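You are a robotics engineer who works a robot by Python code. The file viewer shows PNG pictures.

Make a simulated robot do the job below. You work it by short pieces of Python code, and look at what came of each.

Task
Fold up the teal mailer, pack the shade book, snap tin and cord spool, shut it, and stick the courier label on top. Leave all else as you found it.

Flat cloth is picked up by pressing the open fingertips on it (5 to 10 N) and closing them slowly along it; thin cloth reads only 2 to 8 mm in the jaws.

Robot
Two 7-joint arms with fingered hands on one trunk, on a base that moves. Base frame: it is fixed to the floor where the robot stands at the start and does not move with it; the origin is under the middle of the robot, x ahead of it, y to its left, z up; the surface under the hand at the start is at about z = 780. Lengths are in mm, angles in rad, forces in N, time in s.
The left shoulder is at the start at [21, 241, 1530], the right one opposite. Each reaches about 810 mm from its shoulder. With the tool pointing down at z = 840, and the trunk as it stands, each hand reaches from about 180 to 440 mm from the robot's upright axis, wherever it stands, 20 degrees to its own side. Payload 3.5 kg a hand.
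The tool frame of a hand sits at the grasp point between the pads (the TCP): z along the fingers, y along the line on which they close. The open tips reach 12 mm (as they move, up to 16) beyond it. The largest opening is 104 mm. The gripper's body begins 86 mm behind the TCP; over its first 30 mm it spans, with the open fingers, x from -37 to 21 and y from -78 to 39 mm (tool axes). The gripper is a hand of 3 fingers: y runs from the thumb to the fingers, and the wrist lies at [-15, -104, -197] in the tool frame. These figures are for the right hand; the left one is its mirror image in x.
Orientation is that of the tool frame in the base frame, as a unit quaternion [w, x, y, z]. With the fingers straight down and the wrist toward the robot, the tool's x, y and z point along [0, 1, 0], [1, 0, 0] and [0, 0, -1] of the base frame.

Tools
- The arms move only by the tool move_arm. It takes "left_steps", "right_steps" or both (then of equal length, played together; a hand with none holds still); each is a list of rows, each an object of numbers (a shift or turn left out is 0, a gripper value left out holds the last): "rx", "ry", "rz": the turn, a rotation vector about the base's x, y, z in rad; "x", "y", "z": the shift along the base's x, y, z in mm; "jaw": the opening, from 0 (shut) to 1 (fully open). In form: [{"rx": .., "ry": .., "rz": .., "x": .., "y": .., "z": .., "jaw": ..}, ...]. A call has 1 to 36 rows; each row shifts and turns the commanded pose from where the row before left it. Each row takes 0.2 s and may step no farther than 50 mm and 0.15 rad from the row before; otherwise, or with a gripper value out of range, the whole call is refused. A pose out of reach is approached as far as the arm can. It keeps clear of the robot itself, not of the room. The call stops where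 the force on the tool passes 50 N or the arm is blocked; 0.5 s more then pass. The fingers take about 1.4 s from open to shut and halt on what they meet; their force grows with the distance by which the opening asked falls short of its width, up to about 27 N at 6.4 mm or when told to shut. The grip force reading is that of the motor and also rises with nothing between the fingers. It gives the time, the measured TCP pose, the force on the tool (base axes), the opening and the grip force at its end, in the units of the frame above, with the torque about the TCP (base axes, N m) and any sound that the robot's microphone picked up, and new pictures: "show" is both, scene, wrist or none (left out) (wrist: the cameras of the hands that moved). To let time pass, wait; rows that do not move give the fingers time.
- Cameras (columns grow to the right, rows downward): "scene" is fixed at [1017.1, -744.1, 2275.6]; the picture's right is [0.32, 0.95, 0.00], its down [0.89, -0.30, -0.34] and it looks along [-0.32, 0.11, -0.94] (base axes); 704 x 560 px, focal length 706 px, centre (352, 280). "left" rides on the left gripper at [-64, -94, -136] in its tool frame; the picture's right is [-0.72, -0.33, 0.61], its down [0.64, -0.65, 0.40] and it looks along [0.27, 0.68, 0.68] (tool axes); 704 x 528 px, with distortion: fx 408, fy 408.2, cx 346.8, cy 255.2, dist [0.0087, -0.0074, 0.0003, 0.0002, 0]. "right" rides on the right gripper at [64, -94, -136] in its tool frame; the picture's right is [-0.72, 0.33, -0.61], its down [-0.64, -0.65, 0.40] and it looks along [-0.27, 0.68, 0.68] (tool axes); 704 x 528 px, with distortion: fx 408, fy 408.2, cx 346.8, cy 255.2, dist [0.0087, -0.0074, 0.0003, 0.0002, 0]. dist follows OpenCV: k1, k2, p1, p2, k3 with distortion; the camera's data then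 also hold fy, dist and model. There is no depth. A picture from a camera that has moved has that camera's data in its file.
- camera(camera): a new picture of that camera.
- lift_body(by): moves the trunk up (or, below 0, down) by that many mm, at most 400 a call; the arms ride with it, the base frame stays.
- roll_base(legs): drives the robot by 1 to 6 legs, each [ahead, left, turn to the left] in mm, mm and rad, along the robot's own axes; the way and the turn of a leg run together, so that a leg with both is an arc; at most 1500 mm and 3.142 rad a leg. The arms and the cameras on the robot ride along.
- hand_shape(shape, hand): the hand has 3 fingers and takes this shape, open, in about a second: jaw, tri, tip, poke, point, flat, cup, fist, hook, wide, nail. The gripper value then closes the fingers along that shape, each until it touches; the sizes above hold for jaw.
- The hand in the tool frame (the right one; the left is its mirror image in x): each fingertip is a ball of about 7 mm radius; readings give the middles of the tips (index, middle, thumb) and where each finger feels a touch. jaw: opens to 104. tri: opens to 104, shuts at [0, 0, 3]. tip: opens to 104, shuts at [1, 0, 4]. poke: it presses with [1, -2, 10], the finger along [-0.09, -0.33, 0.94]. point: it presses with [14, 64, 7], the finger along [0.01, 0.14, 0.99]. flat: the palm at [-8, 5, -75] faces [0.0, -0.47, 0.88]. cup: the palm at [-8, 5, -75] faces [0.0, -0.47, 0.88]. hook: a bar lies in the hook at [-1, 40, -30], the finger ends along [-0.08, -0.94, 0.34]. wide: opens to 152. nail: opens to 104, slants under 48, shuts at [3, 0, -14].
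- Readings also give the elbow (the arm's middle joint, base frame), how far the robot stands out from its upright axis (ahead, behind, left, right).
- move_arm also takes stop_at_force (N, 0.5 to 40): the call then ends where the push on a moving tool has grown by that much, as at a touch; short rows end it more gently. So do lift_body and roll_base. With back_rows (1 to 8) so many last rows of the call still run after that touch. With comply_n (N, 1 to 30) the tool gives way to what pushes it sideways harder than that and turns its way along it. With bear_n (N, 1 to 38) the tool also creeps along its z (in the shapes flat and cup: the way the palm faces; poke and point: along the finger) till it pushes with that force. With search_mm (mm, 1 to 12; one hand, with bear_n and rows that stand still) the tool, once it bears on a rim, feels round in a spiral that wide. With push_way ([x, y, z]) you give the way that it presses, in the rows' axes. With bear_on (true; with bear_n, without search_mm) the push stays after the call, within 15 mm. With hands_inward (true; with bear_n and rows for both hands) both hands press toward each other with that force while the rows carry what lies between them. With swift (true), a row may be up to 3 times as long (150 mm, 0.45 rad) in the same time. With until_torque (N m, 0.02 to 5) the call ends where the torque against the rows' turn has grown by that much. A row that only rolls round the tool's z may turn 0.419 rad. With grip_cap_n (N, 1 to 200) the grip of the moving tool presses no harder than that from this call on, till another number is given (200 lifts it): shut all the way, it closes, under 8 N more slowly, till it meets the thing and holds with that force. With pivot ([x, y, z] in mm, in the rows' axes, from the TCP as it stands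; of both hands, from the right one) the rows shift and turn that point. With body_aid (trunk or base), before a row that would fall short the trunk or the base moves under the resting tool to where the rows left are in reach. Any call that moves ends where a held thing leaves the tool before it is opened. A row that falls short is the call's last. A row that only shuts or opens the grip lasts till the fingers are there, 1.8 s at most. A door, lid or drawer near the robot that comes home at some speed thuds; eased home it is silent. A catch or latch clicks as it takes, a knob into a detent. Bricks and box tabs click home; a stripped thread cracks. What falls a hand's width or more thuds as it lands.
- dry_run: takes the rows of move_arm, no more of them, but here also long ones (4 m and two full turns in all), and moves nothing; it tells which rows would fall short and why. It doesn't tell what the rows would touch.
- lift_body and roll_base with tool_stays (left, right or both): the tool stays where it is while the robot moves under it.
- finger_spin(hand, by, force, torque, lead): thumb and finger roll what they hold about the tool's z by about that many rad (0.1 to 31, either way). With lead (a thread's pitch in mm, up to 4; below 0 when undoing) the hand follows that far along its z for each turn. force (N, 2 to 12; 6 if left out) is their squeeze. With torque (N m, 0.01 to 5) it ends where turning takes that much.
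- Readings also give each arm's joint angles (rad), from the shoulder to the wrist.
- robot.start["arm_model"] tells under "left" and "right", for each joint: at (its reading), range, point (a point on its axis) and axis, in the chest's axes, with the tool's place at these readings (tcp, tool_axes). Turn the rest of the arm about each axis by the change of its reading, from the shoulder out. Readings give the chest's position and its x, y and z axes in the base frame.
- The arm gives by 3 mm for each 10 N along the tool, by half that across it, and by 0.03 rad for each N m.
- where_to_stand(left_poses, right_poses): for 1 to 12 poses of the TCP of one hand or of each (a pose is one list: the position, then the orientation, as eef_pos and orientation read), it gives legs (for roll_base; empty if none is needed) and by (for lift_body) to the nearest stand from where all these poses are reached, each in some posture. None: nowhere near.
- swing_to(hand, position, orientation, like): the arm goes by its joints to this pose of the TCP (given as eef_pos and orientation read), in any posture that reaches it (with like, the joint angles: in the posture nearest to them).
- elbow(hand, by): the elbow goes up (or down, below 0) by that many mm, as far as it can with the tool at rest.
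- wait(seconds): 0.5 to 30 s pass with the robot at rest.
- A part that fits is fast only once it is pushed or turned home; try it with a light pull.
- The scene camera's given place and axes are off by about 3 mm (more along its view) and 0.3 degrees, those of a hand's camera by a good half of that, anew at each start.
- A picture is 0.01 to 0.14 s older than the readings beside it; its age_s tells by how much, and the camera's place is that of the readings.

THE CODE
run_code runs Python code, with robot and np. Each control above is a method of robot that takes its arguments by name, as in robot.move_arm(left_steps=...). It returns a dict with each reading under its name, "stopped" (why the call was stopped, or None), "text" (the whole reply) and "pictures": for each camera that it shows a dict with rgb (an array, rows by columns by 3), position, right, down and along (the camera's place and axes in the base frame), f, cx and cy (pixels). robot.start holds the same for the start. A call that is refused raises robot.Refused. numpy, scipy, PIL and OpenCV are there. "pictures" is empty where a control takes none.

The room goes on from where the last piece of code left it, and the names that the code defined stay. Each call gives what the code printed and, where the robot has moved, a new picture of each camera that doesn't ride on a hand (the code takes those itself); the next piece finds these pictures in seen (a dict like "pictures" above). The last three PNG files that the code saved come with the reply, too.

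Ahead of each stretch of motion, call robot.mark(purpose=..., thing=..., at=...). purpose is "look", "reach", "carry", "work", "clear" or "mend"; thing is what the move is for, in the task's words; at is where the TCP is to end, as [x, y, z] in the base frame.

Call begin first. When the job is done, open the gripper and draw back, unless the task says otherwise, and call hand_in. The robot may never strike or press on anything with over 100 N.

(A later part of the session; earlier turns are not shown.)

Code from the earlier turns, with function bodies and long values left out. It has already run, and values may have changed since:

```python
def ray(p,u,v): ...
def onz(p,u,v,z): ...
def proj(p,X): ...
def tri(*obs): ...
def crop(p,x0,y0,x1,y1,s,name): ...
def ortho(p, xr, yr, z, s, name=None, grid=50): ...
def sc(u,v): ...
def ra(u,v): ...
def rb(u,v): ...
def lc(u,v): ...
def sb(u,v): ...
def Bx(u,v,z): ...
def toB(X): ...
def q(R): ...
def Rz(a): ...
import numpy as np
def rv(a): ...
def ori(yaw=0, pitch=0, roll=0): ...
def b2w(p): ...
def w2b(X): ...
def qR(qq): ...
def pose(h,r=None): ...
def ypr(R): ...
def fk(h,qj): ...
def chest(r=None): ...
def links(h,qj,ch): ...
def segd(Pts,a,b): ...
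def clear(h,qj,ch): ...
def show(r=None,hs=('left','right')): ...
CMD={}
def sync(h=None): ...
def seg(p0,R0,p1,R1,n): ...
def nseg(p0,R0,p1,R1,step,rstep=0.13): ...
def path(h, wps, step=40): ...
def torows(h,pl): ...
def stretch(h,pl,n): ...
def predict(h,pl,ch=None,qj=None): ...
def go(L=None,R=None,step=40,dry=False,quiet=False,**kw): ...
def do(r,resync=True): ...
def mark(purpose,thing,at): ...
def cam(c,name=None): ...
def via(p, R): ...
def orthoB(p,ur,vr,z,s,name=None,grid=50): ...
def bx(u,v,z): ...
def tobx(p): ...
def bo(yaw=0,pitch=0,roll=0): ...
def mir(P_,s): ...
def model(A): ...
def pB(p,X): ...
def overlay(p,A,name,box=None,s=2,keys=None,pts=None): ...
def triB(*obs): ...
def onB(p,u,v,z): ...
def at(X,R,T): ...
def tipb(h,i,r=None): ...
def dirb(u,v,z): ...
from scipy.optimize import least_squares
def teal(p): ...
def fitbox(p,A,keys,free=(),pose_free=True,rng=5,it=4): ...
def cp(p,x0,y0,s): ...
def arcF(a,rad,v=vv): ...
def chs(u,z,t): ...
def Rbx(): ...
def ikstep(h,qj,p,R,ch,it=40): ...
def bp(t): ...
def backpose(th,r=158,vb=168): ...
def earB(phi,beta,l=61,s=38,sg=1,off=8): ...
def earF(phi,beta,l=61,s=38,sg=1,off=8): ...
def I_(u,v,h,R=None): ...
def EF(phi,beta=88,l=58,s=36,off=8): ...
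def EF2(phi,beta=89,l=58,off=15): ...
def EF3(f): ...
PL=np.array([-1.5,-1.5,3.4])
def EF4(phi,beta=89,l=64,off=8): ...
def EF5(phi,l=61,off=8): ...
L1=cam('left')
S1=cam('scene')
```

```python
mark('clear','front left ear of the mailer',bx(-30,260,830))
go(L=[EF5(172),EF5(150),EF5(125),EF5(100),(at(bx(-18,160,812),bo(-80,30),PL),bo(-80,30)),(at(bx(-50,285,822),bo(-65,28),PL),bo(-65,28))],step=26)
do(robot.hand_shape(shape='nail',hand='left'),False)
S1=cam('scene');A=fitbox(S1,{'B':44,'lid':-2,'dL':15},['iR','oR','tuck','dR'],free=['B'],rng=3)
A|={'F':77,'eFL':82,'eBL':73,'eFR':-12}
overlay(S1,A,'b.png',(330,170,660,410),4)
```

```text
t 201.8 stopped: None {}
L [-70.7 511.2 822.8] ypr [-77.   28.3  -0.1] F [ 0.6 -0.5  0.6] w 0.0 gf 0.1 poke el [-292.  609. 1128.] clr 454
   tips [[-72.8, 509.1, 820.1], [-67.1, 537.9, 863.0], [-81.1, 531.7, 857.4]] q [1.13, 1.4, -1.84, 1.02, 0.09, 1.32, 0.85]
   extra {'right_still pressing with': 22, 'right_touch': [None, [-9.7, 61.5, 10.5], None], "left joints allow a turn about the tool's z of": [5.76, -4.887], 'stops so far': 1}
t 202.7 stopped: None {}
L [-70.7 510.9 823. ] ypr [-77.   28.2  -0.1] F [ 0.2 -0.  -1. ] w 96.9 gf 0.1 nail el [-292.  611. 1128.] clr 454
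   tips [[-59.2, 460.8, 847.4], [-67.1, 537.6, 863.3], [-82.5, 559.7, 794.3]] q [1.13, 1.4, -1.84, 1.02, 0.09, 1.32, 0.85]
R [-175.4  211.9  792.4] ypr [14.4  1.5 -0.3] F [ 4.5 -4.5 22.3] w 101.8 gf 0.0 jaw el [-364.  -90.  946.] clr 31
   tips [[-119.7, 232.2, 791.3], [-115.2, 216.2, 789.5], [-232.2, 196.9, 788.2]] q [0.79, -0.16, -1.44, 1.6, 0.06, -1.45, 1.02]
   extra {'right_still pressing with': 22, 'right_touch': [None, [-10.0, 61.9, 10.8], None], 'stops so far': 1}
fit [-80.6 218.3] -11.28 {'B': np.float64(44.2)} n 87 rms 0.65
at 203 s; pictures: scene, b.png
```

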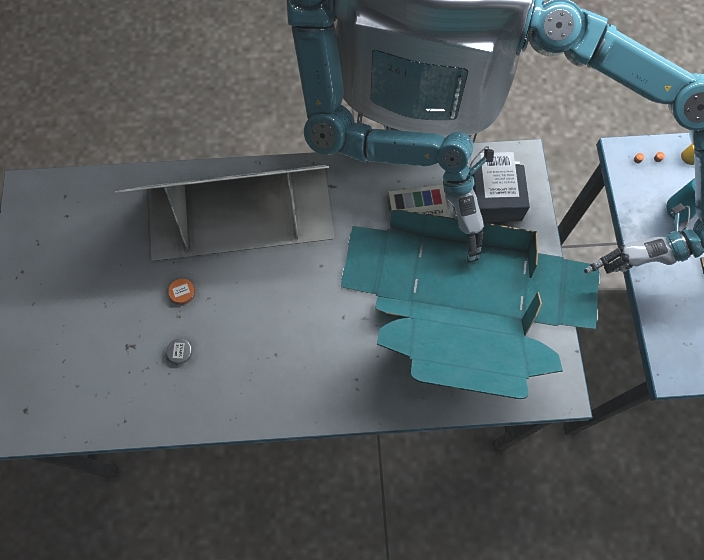

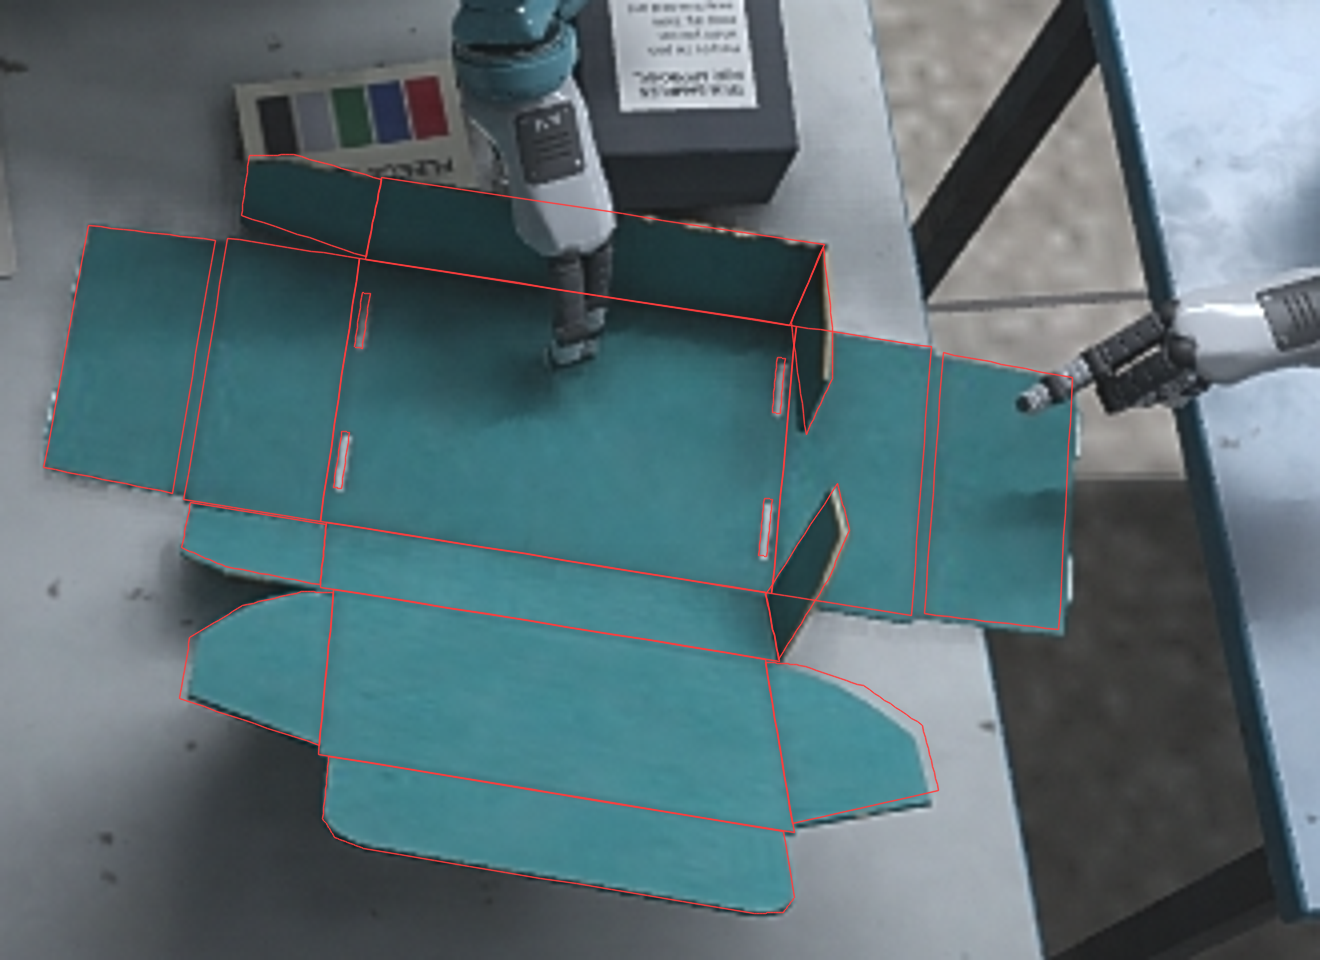

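```python
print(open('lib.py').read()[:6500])
import inspect
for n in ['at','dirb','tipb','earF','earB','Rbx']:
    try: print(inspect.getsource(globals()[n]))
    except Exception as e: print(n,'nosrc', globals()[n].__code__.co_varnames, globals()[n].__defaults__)
ps=cam('scene');pl=cam('left');pr=cam('right')
A=dict(F=77,B=44,lid=-2,dL=15,eFL=82,eBL=73,eFR=-12)
overlay(ps,A,'s.png',s=2)
overlay(pl,A,'l.png',s=1.5)
overlay(pr,A,'r.png',s=1.5)
```

```text
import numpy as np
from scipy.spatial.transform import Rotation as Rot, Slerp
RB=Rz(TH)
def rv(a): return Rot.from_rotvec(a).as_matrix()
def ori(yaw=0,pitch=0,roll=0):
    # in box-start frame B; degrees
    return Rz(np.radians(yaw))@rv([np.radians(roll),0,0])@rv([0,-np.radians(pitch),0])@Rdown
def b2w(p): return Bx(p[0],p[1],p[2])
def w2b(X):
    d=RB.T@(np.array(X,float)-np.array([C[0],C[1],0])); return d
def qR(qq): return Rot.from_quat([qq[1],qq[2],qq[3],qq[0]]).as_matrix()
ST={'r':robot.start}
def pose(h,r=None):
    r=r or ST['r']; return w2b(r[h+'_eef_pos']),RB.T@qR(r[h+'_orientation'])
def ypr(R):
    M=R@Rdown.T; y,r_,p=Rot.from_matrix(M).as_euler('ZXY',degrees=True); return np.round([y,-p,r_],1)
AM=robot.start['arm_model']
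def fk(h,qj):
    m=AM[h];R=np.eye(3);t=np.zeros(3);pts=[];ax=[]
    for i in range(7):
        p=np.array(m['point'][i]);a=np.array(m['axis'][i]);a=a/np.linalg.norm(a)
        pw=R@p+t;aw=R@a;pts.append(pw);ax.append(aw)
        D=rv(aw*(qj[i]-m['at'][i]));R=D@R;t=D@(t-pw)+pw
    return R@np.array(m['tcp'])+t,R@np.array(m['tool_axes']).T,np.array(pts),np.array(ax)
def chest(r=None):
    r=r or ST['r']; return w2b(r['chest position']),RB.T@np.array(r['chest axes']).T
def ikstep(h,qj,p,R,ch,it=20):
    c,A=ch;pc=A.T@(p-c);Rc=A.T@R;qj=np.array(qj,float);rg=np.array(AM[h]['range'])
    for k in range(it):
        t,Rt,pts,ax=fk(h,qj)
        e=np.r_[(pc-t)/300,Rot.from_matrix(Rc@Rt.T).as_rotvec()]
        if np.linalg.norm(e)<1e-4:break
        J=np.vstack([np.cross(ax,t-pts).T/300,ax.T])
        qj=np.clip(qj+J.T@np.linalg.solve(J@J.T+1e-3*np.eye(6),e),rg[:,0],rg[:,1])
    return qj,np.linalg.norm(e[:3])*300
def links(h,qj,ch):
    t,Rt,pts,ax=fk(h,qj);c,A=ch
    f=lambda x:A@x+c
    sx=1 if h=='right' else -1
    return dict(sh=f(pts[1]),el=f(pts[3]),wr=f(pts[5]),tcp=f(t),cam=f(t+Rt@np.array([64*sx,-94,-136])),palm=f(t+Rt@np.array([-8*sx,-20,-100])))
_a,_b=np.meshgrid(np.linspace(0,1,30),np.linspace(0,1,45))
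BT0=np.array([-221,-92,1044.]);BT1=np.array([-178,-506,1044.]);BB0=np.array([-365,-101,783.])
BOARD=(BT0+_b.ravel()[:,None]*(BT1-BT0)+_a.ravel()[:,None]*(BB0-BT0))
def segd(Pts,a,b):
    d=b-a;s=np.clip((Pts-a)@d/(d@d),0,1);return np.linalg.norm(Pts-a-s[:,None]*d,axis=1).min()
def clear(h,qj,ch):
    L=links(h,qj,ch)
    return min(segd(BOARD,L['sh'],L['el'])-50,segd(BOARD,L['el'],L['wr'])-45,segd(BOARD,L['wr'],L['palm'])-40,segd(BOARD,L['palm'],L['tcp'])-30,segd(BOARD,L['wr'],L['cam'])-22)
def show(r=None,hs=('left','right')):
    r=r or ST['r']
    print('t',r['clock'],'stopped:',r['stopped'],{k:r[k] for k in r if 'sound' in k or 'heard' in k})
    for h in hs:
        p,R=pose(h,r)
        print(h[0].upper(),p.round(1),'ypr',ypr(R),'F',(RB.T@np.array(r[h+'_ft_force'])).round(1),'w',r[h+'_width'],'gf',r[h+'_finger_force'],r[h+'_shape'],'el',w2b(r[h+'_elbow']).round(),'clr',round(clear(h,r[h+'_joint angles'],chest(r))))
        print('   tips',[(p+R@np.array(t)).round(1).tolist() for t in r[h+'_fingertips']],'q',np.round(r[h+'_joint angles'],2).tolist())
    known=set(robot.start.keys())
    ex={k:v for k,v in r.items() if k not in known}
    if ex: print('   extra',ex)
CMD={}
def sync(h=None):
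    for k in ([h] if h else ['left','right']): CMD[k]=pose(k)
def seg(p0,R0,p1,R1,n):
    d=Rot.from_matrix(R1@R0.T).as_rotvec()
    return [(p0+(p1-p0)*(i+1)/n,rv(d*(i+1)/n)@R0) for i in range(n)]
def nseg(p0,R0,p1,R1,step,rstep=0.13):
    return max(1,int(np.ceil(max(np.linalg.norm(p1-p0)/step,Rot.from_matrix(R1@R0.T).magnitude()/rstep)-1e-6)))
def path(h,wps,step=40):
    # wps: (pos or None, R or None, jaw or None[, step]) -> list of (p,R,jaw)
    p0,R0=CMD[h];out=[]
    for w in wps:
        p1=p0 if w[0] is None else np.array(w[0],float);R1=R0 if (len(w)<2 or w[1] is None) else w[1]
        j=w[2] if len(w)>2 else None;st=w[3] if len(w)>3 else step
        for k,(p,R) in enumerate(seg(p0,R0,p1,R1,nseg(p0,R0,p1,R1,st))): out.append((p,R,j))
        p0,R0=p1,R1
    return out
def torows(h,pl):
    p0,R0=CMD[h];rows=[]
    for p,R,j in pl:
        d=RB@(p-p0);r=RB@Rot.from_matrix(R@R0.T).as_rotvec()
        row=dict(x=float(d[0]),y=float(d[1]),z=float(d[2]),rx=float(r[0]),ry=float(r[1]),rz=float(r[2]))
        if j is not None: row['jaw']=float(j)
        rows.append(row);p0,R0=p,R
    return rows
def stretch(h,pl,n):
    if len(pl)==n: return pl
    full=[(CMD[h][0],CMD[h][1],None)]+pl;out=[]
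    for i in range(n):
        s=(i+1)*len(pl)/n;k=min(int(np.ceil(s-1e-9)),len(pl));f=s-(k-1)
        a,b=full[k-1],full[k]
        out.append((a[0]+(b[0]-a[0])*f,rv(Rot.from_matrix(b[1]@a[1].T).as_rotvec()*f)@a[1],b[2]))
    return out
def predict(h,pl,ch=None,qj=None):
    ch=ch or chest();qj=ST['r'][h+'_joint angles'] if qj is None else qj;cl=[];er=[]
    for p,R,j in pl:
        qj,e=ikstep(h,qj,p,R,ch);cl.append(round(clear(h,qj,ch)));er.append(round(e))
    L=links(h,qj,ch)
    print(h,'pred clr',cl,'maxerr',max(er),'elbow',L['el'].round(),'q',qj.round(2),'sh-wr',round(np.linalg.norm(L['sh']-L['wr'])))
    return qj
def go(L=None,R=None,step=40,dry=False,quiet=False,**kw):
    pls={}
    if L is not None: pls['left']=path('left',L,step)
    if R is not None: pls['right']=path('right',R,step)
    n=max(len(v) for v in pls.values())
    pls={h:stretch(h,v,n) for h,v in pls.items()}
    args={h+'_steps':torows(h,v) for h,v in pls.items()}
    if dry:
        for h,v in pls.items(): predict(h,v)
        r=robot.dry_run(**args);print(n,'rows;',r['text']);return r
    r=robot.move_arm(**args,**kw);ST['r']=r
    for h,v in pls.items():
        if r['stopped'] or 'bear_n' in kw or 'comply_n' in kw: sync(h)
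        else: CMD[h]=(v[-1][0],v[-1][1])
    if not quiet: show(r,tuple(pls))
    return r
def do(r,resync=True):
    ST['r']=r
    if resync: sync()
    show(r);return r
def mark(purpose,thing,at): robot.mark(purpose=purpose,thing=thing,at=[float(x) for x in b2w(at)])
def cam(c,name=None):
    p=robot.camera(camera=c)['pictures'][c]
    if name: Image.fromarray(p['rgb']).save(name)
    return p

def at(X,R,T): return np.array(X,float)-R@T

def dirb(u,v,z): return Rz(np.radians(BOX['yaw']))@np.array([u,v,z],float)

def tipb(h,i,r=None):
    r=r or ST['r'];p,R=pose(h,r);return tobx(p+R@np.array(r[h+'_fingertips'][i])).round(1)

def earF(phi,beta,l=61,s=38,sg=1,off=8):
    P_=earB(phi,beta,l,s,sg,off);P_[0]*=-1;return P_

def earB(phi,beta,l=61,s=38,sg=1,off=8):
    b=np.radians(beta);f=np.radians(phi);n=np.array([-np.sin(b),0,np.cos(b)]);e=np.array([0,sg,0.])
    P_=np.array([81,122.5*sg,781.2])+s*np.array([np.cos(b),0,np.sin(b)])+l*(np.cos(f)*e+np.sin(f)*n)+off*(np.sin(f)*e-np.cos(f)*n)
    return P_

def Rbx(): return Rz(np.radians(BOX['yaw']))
at 203 s; pictures: s.png, l.png, r.png
```

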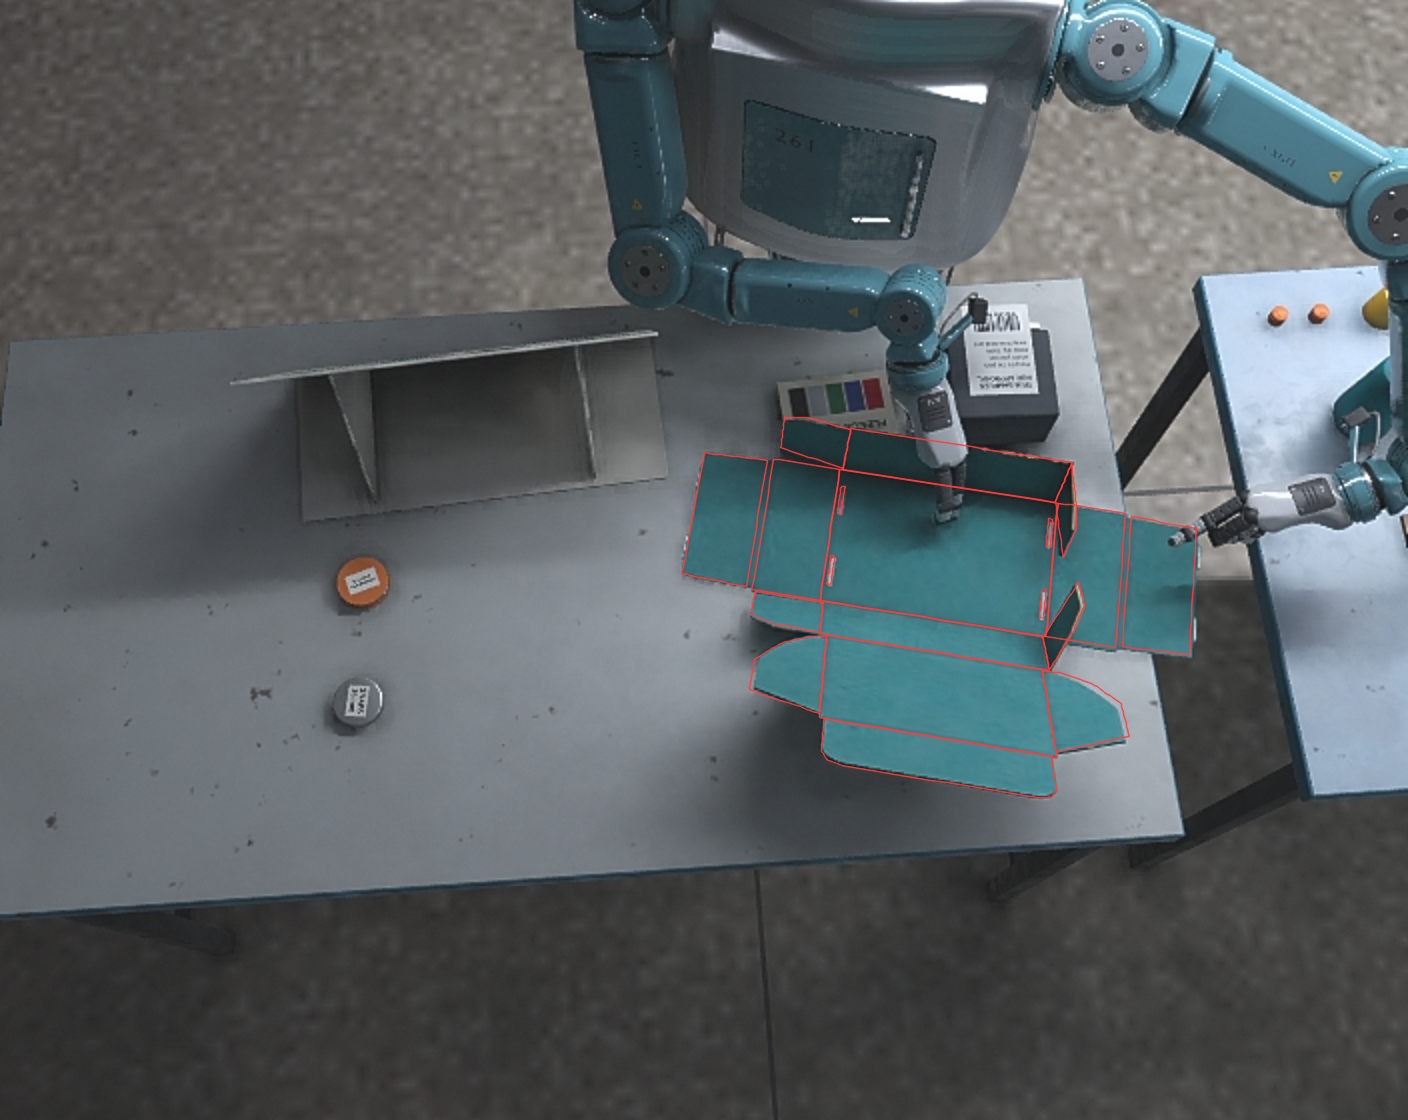

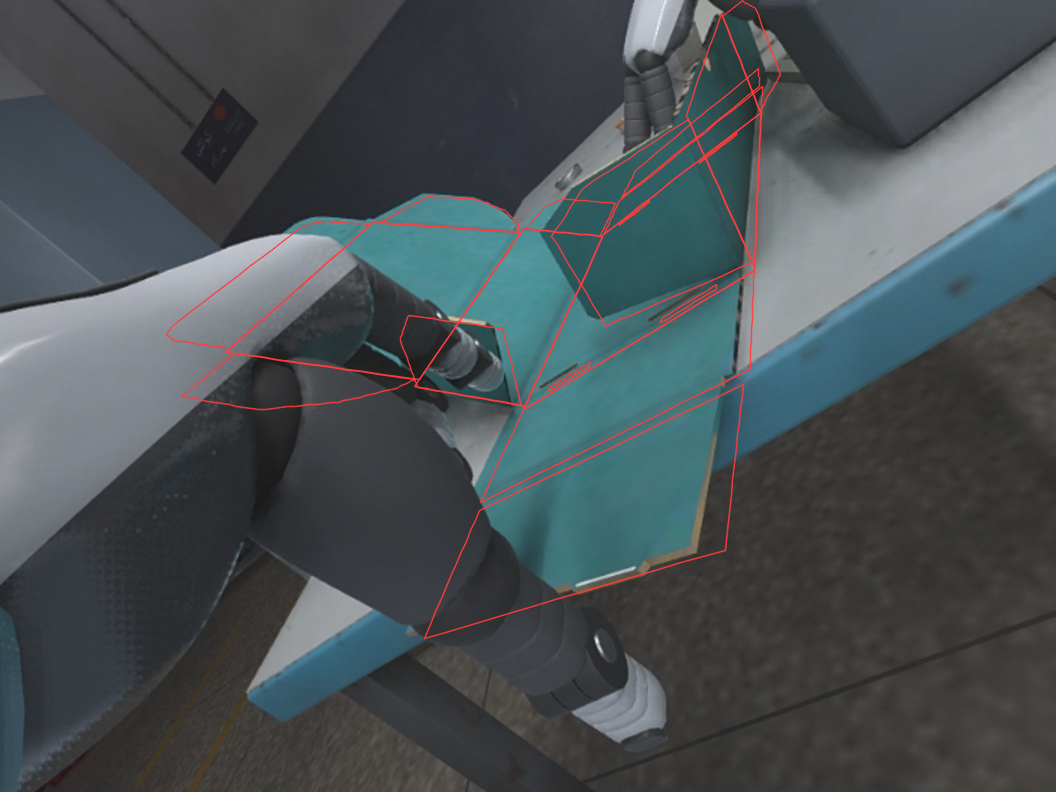

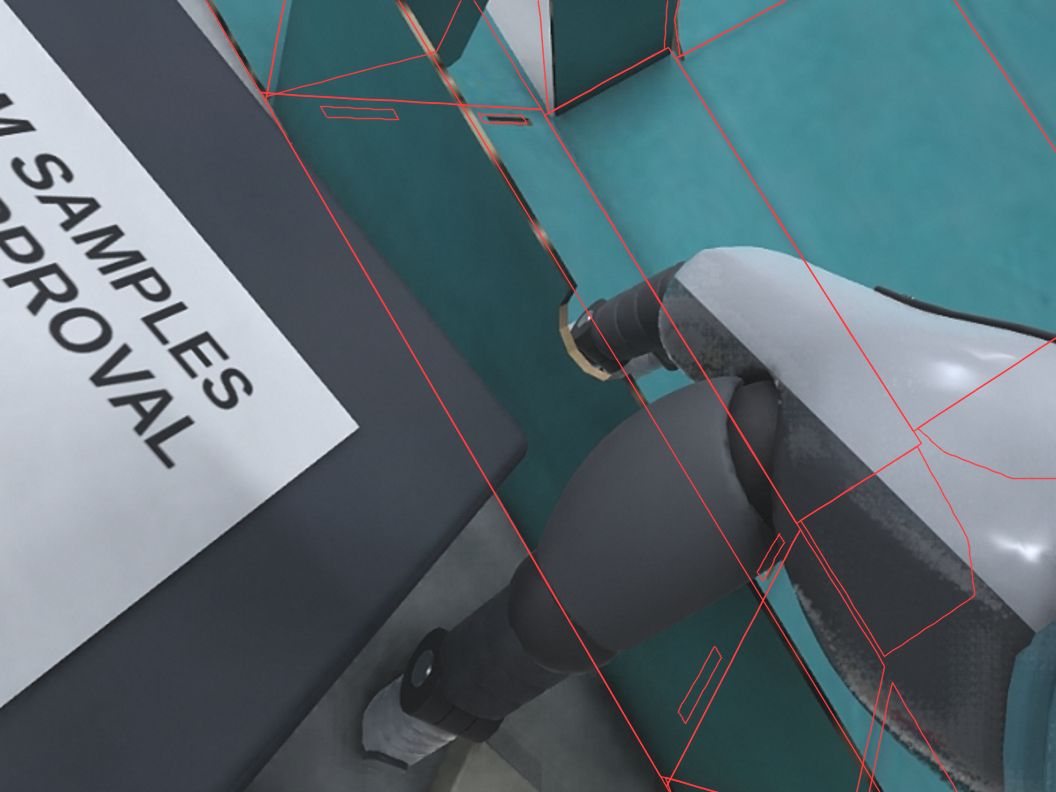

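```python
sync('left')
TL=np.array([-0.5,-27,-15.]);RL=bo(-65,28)
p1=at(bx(-60,299,769),RL,TL);p2=at(bx(-58,272,770),RL,TL)
print(tobx(CMD['left'][0]),tobx(p1),tobx(p2))
go(L=[(p1,RL,0.4,12),(p2,RL,0.4,9)],dry=True)
mark('reach','mailer left side flap',p2)
r=go(L=[(p1,RL,0.4,12),(p2,RL,0.4,9)],stop_at_force=10)
print(r['left_fingertips'],tipb('left',2),tipb('left',0),r.get('left_touch'))
pl=cam('left','l.png')
```

```text
[-47.50947482 288.88071774 823.        ] [-46.49569329 271.2230216  768.4315183 ] [-44.49569329 244.2230216  769.4315183 ]
left pred clr [454, 454, 454, 454, 454, 454, 454, 454, 454] maxerr 0 elbow [-281.  599. 1107.] q [ 1.03  1.31 -1.86  1.07  0.2   1.17  0.73] sh-wr 528
9 rows; every row is in reach
left fingertips at the last pose, as now bent (base frame): [[651.0, -131.0, 796.0], [665.0, -54.0, 810.0], [657.0, -28.0, 741.0]]
t 206.7 stopped: None {}
L [-75.4 464.3 771.9] ypr [-76.2  27.9  -0. ] F [ 0.4  0.7 -0.1] w 41.2 gf 0.0 nail el [-279.  601. 1109.] clr 454
   tips [[-72.1, 445.1, 796.6], [-72.2, 490.9, 812.3], [-84.7, 495.0, 771.9]] q [1.09, 1.31, -1.93, 1.09, 0.22, 1.16, 0.72]
   extra {'right_still pressing with': 22, 'right_touch': [None, [-8.8, 61.3, 11.1], None], "left joints allow a turn about the tool's z of": [4.189, -1.222], 'stops so far': 1}
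[[-1.4, 28.7, -12.7], [9.4, -3.2, -47.4], [-1.7, -28.3, -15.0]] [-58.1 270.6 771.9] [-36.  224.1 796.6] None
at 207 s; pictures: scene, l.png
```

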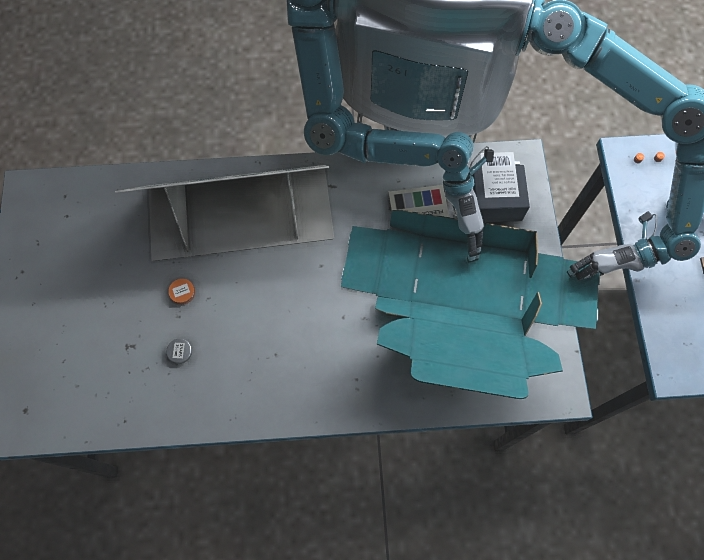

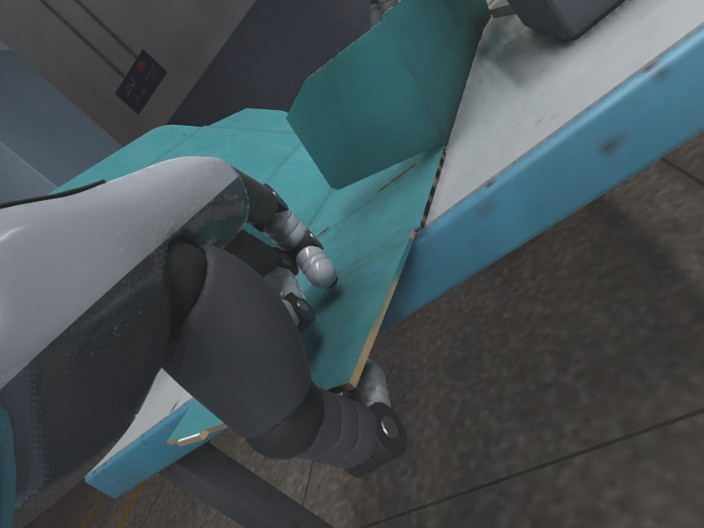

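```python
TL=np.array([-1.7,-28.3,-15.])
def flapP(th,rho,ub,sg=1,off=9):
    t=np.radians(th);return bx(ub,sg*(126+rho*np.cos(t)+off*np.sin(t)),781.2+rho*np.sin(t)-off*np.cos(t))
W=[(at(flapP(th,144-th*0.04,-58),RL,TL),RL,None) for th in np.arange(6,103,6)]
go(L=W,dry=True)
mark('work','mailer left side flap',W[9][0])
r=go(L=W[:10],stop_at_force=10)
print(tipb('left',2),r.get('left_touch'))
pl=cam('left');ps=cam('scene')
A['oL']=60
overlay(pl,A,'l.png',s=1.2,keys=['oL','iL','base']);overlay(ps,A,'s.png',box=(330,130,704,420),s=3)
```

```text
left pred clr [454, 454, 454, 454, 454, 454, 454, 454, 454, 454, 454, 454, 454, 440, 425, 411, 397] maxerr 0 elbow [-339.  634. 1170.] q [ 1.38  1.62 -1.72  2.05 -0.34  0.53  1.44] sh-wr 351
17 rows; every row is in reach
left fingertips at the last pose, as now bent (base frame): [[574.0, -245.0, 946.0], [587.0, -202.0, 961.0], [577.0, -195.0, 921.0]]
t 213.2 stopped: None {}
L [-87.1 398.3 900.5] ypr [-76.2  27.9  -0. ] F [-0.2  0.7 -1. ] w 41.8 gf 0.0 nail el [-345.  636. 1172.] clr 454
   tips [[-83.8, 379.1, 925.2], [-84.0, 424.9, 940.9], [-97.9, 428.2, 900.8]] q [1.32, 1.66, -1.73, 1.73, -0.18, 0.85, 1.2]
   extra {'left_touch': [None, None, [-8.5, -22.8, -9.6]], 'right_still pressing with': 22, 'right_touch': [None, [-8.8, 61.8, 10.8], None], "left joints allow a turn about the tool's z of": [6.283, -3.491], 'stops so far': 1}
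[-58.  202.5 900.8] [None, None, [-8.5, -22.8, -9.6]]
at 213 s; pictures: scene, l.png, s.png
```

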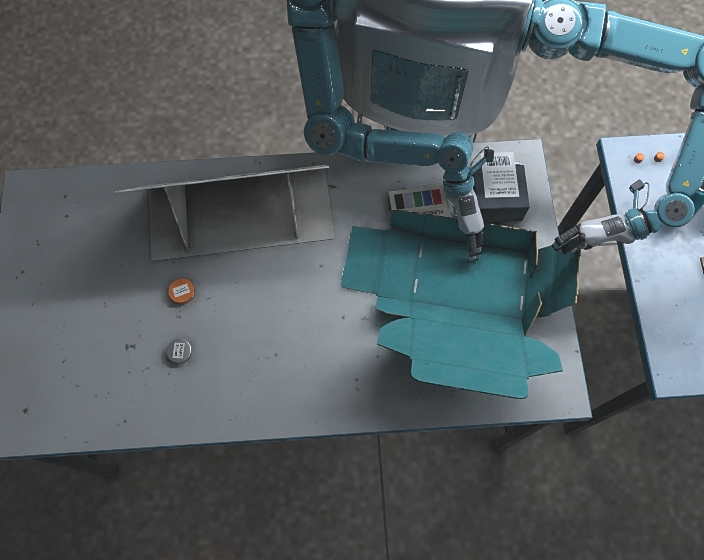

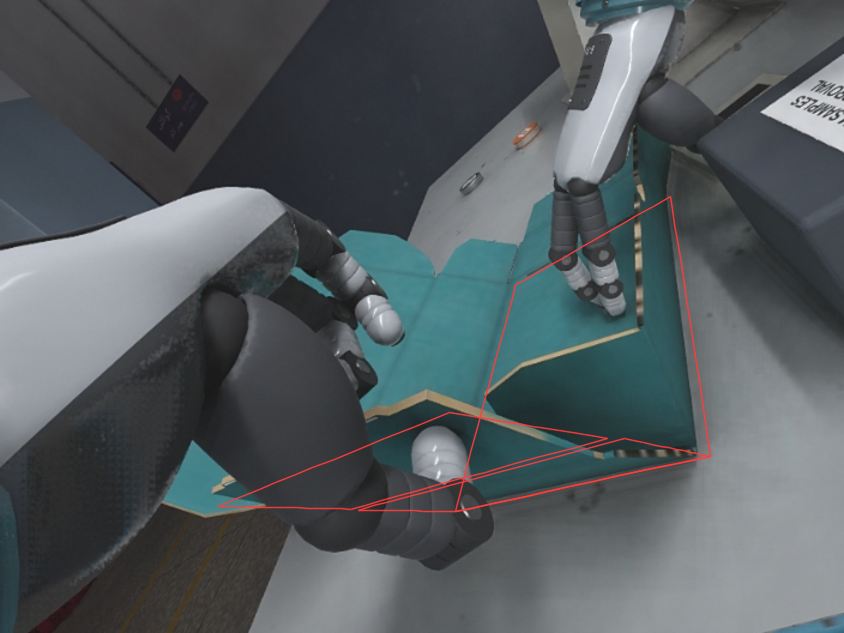

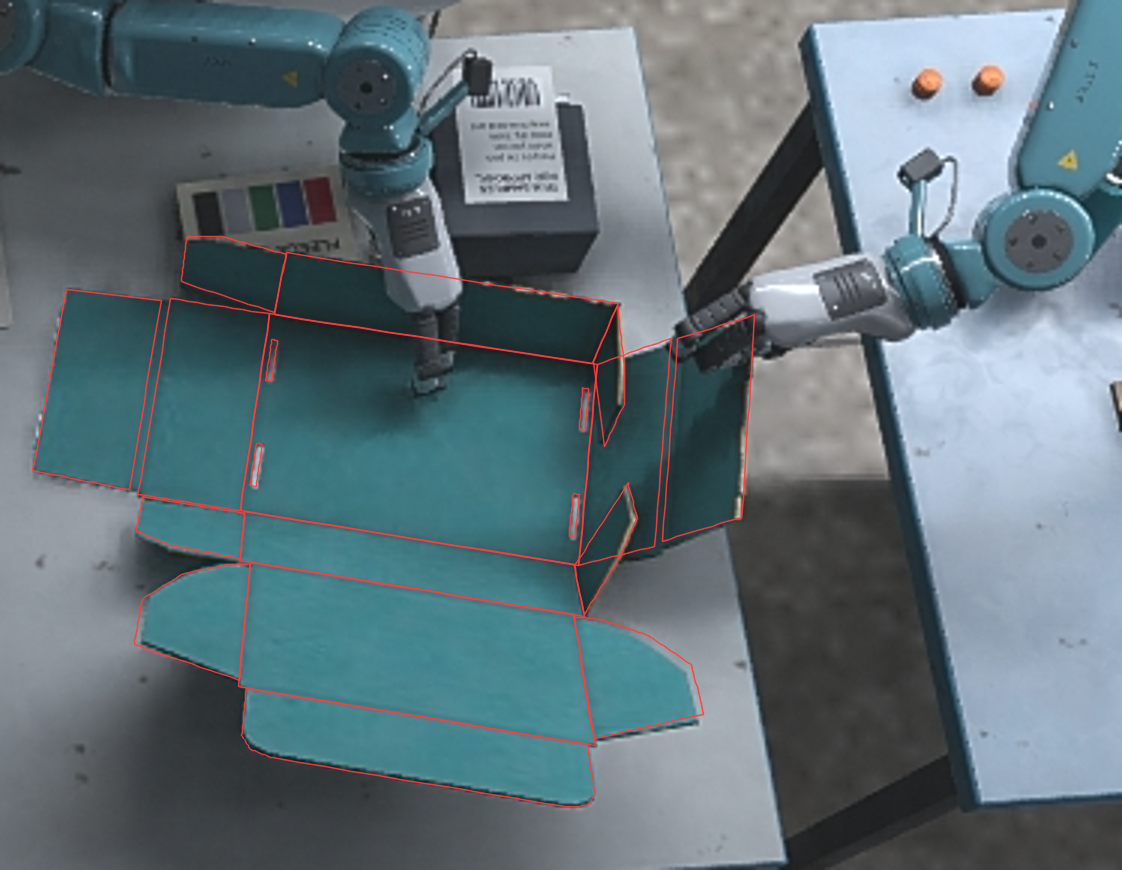

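```python
overlay(pl,None,'l.png',box=(150,280,650,520),s=2.8)
overlay(ps,None,'s.png',box=(500,210,620,350),s=8)
```

```text
at 213 s; pictures: l.png, s.png
```

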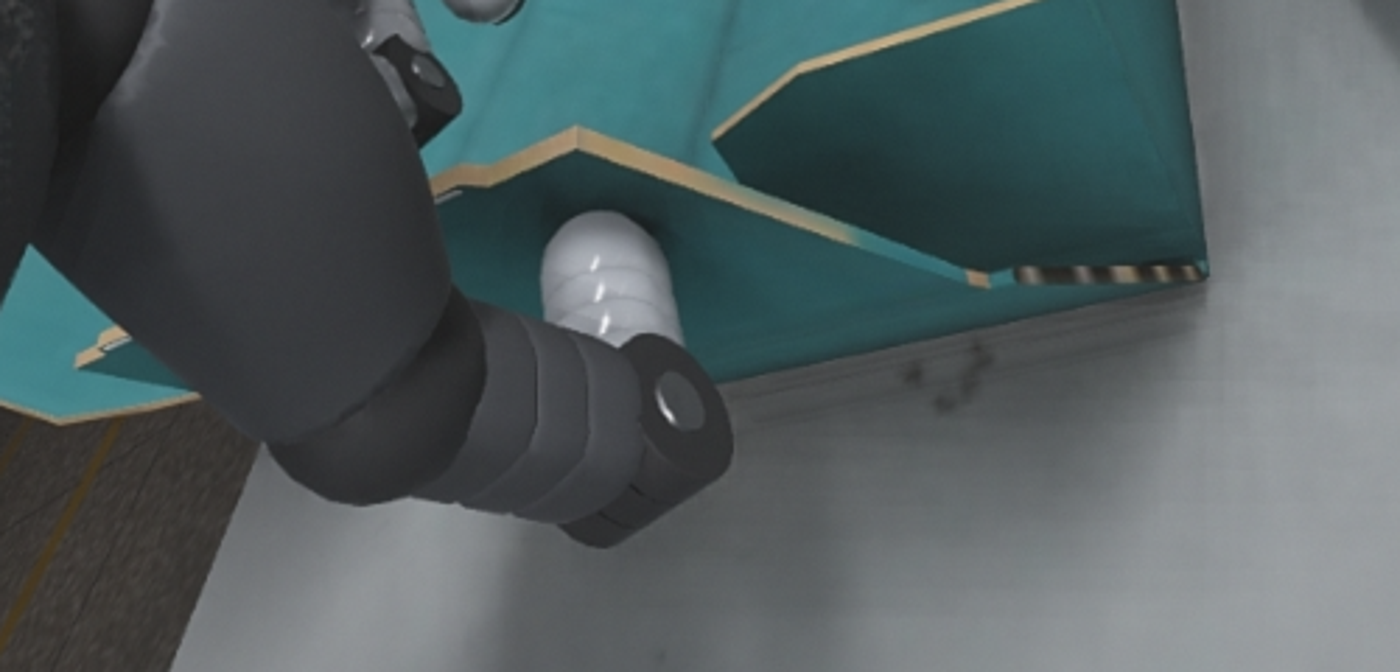

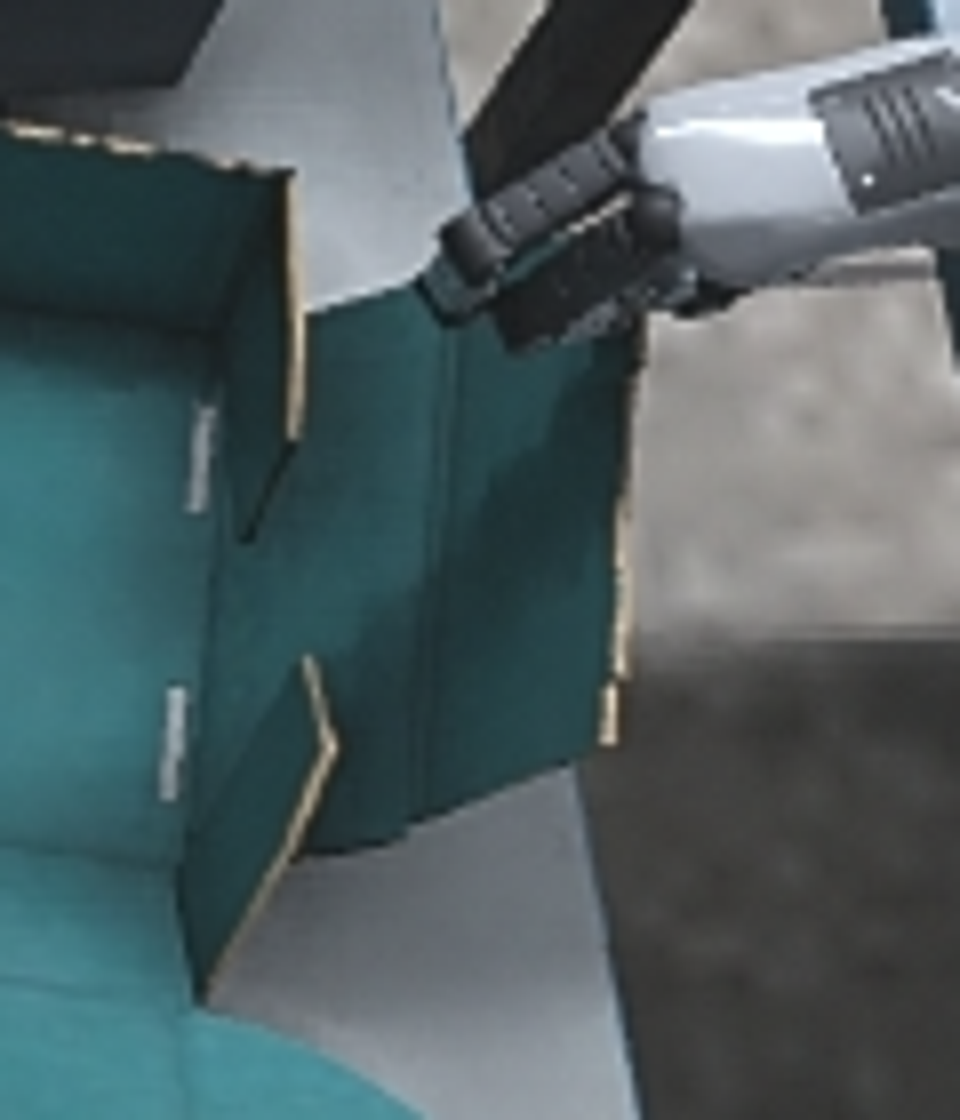

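```python
def px(x,y,box,s): return np.array([box[0]+(x+0.5)/s-0.5,box[1]+(y+0.5)/s-0.5])
bb=(500,210,620,350)
obsS=[(('oL',2),px(408,834,bb,8)),(('iL',2),px(608,744,bb,8))]
bl=(150,280,650,520)
obsL=[(('oL',0),px(1208,272,bl,2.8)),(('oL',3),px(1016,274,bl,2.8)),(('iL',0),px(988,280,bl,2.8)),(('iL',3),px(577,138,bl,2.8)),(('iL',2),px(80,362,bl,2.8))]
def res(x,obs,p,use_off):
    A2=dict(A,oL=x[0],sL=x[1],iL=x[1]);M=model(A2);out=[]
    for (k,i),uv in obs: out+=list(pB(p,M[k][i]+(dirb(*x[2:5]) if use_off else 0))[0]-uv)
    return np.array(out+([0.05*x[2],0.05*x[3],0.3*x[4]] if use_off else []))
s=least_squares(res,[55,5],args=(obsS,ps,False));print(s.x,s.fun.round(1))
s=least_squares(res,[55,5,0,0,0],args=(obsL,pl,True));print(s.x,s.fun.round(1))
```

```text
[52.32813538  8.31839505] [ 0.5 -0.8  0.2 -0.7]
[54.41896159  7.06974413  2.98752269  0.09566478  4.241397  ] [ 0.7 -0.2  0.2  1.7 -4.3 -0.9  4.  -1.5 -2.   2.   0.1  0.   1.3]
at 213 s; pictures: none, as the robot has not moved
```

```python
W=[(at(flapP(th,141.6-(th-60)*0.135,-58),RL,TL),RL,None) for th in np.arange(66,109,6)]
go(L=W,dry=True)
mark('work','mailer left side flap',W[-1][0])
r=go(L=W,stop_at_force=7)
print(tipb('left',2),r.get('left_touch'))
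pl=cam('left');ps=cam('scene')
A.update(oL=92,sL=17,iL=17,eFL=92,eBL=92)
overlay(pl,None,'l.png',s=1.5);overlay(ps,A,'s.png',box=(400,150,640,390),s=4,keys=['oL','iL','base'])
```

```text
left pred clr [454, 454, 454, 440, 426, 412, 398, 386] maxerr 0 elbow [-331.  632. 1166.] q [ 1.31  1.59 -1.68  2.06 -0.33  0.47  1.42] sh-wr 347
8 rows; every row is in reach
left fingertips at the last pose, as now bent (base frame): [[568.0, -257.0, 938.0], [581.0, -213.0, 953.0], [569.0, -206.0, 914.0]]
t 218.3 stopped: None {}
L [-108.  288.  913.] ypr [-76.3  27.8   0. ] F [0.5 2.  1.4] w 42.2 gf 0.1 nail el [-326.  633. 1167.] clr 385
   tips [[-104.8, 268.7, 937.6], [-104.8, 314.4, 953.4], [-117.3, 319.3, 913.0]] q [1.27, 1.58, -1.64, 2.06, -0.35, 0.47, 1.43]
   extra {'left_touch': [None, None, [-7.6, -25.0, -8.5]], 'right_still pressing with': 22, 'right_touch': [None, [-9.2, 62.2, 10.7], None], "left joints allow a turn about the tool's z of": [4.014, -1.222], 'stops so far': 1}
[-55.8  91.9 913. ] [None, None, [-7.6, -25.0, -8.5]]
at 218 s; pictures: scene, l.png, s.png
```

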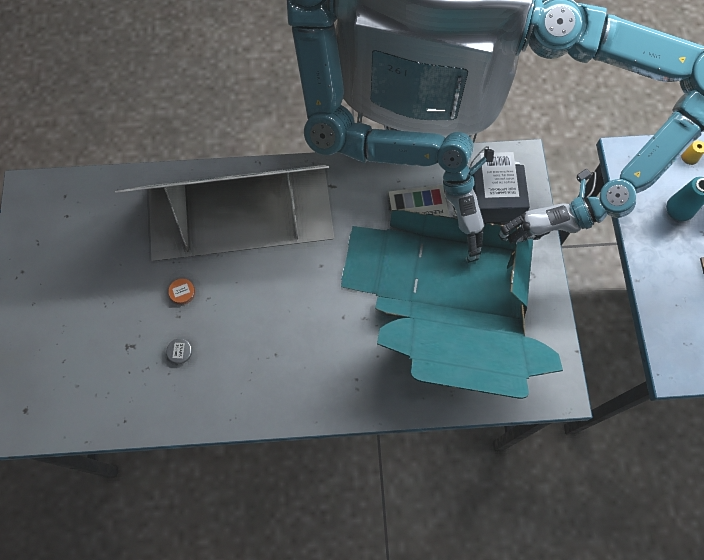

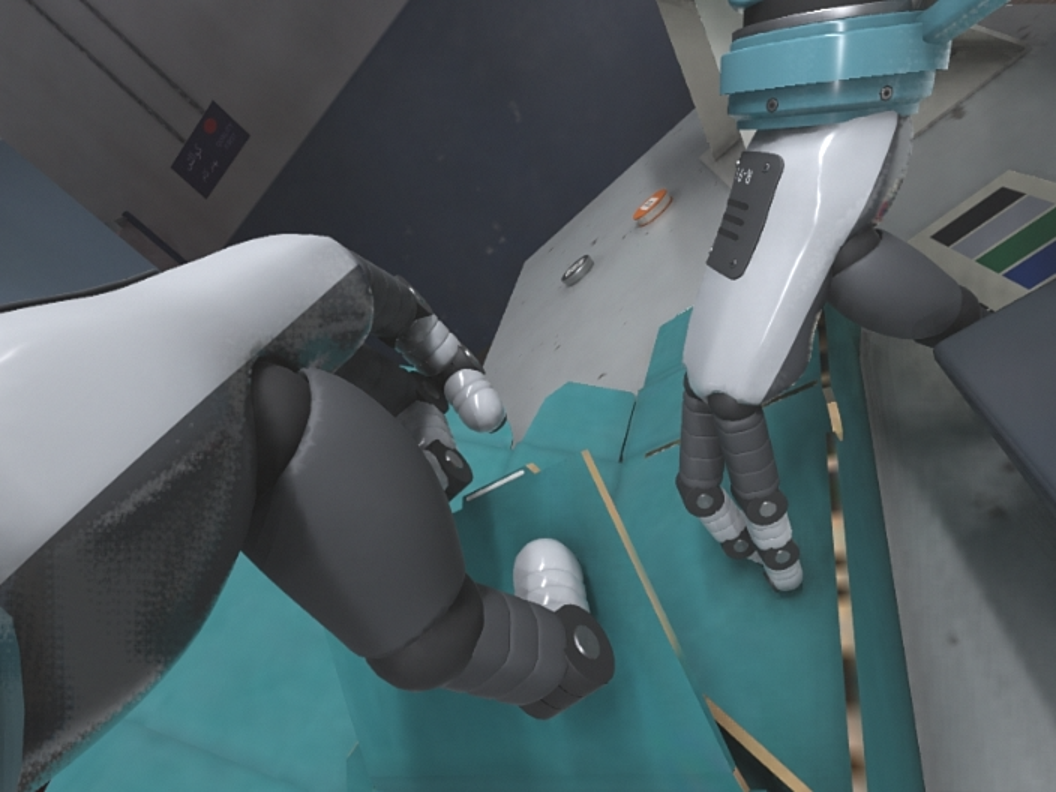

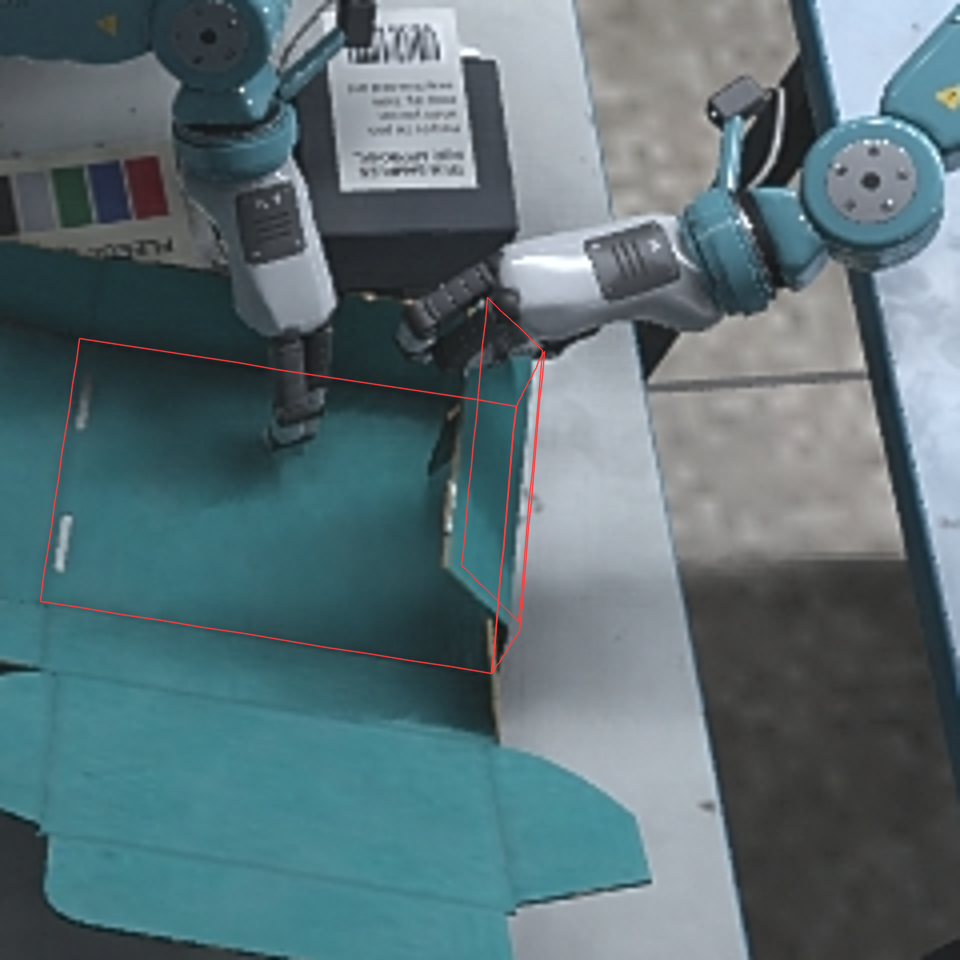

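```python
W=[(at(flapP(th,rho,-58),RL,TL),RL,None) for th,rho in [(98,136),(88,138),(78,140),(68,142),(59,145),(53,152),(50,166),(52,185)]]
mark('clear','mailer left side flap',W[-1][0])
r=go(L=W)
print(tipb('left',2),r.get('left_touch'))
pl=cam('left');ps=cam('scene')
A.update(oL=48,sL=7,iL=7,eFL=82,eBL=73)
overlay(pl,A,'l.png',s=1.5,keys=['oL','iL']);overlay(ps,A,'s.png',box=(330,130,704,420),s=3)
```

```text
t 220.2 stopped: None {}
L [-77.8 438.4 923. ] ypr [-76.1  27.9   0.1] F [-0.3  0.1 -0.6] w 41.8 gf 0.1 nail el [-350.  640. 1180.] clr 454
   tips [[-74.6, 419.2, 947.7], [-74.8, 465.0, 963.4], [-86.2, 470.1, 923.0]] q [1.24, 1.68, -1.59, 1.61, -0.19, 1.01, 1.23]
   extra {'right_still pressing with': 22, 'right_touch': [None, [-9.0, 62.5, 11.6], None], "left joints allow a turn about the tool's z of": [5.061, -4.538], 'stops so far': 1}
[-54.7 245.8 923. ] None
at 220 s; pictures: scene, l.png, s.png
```

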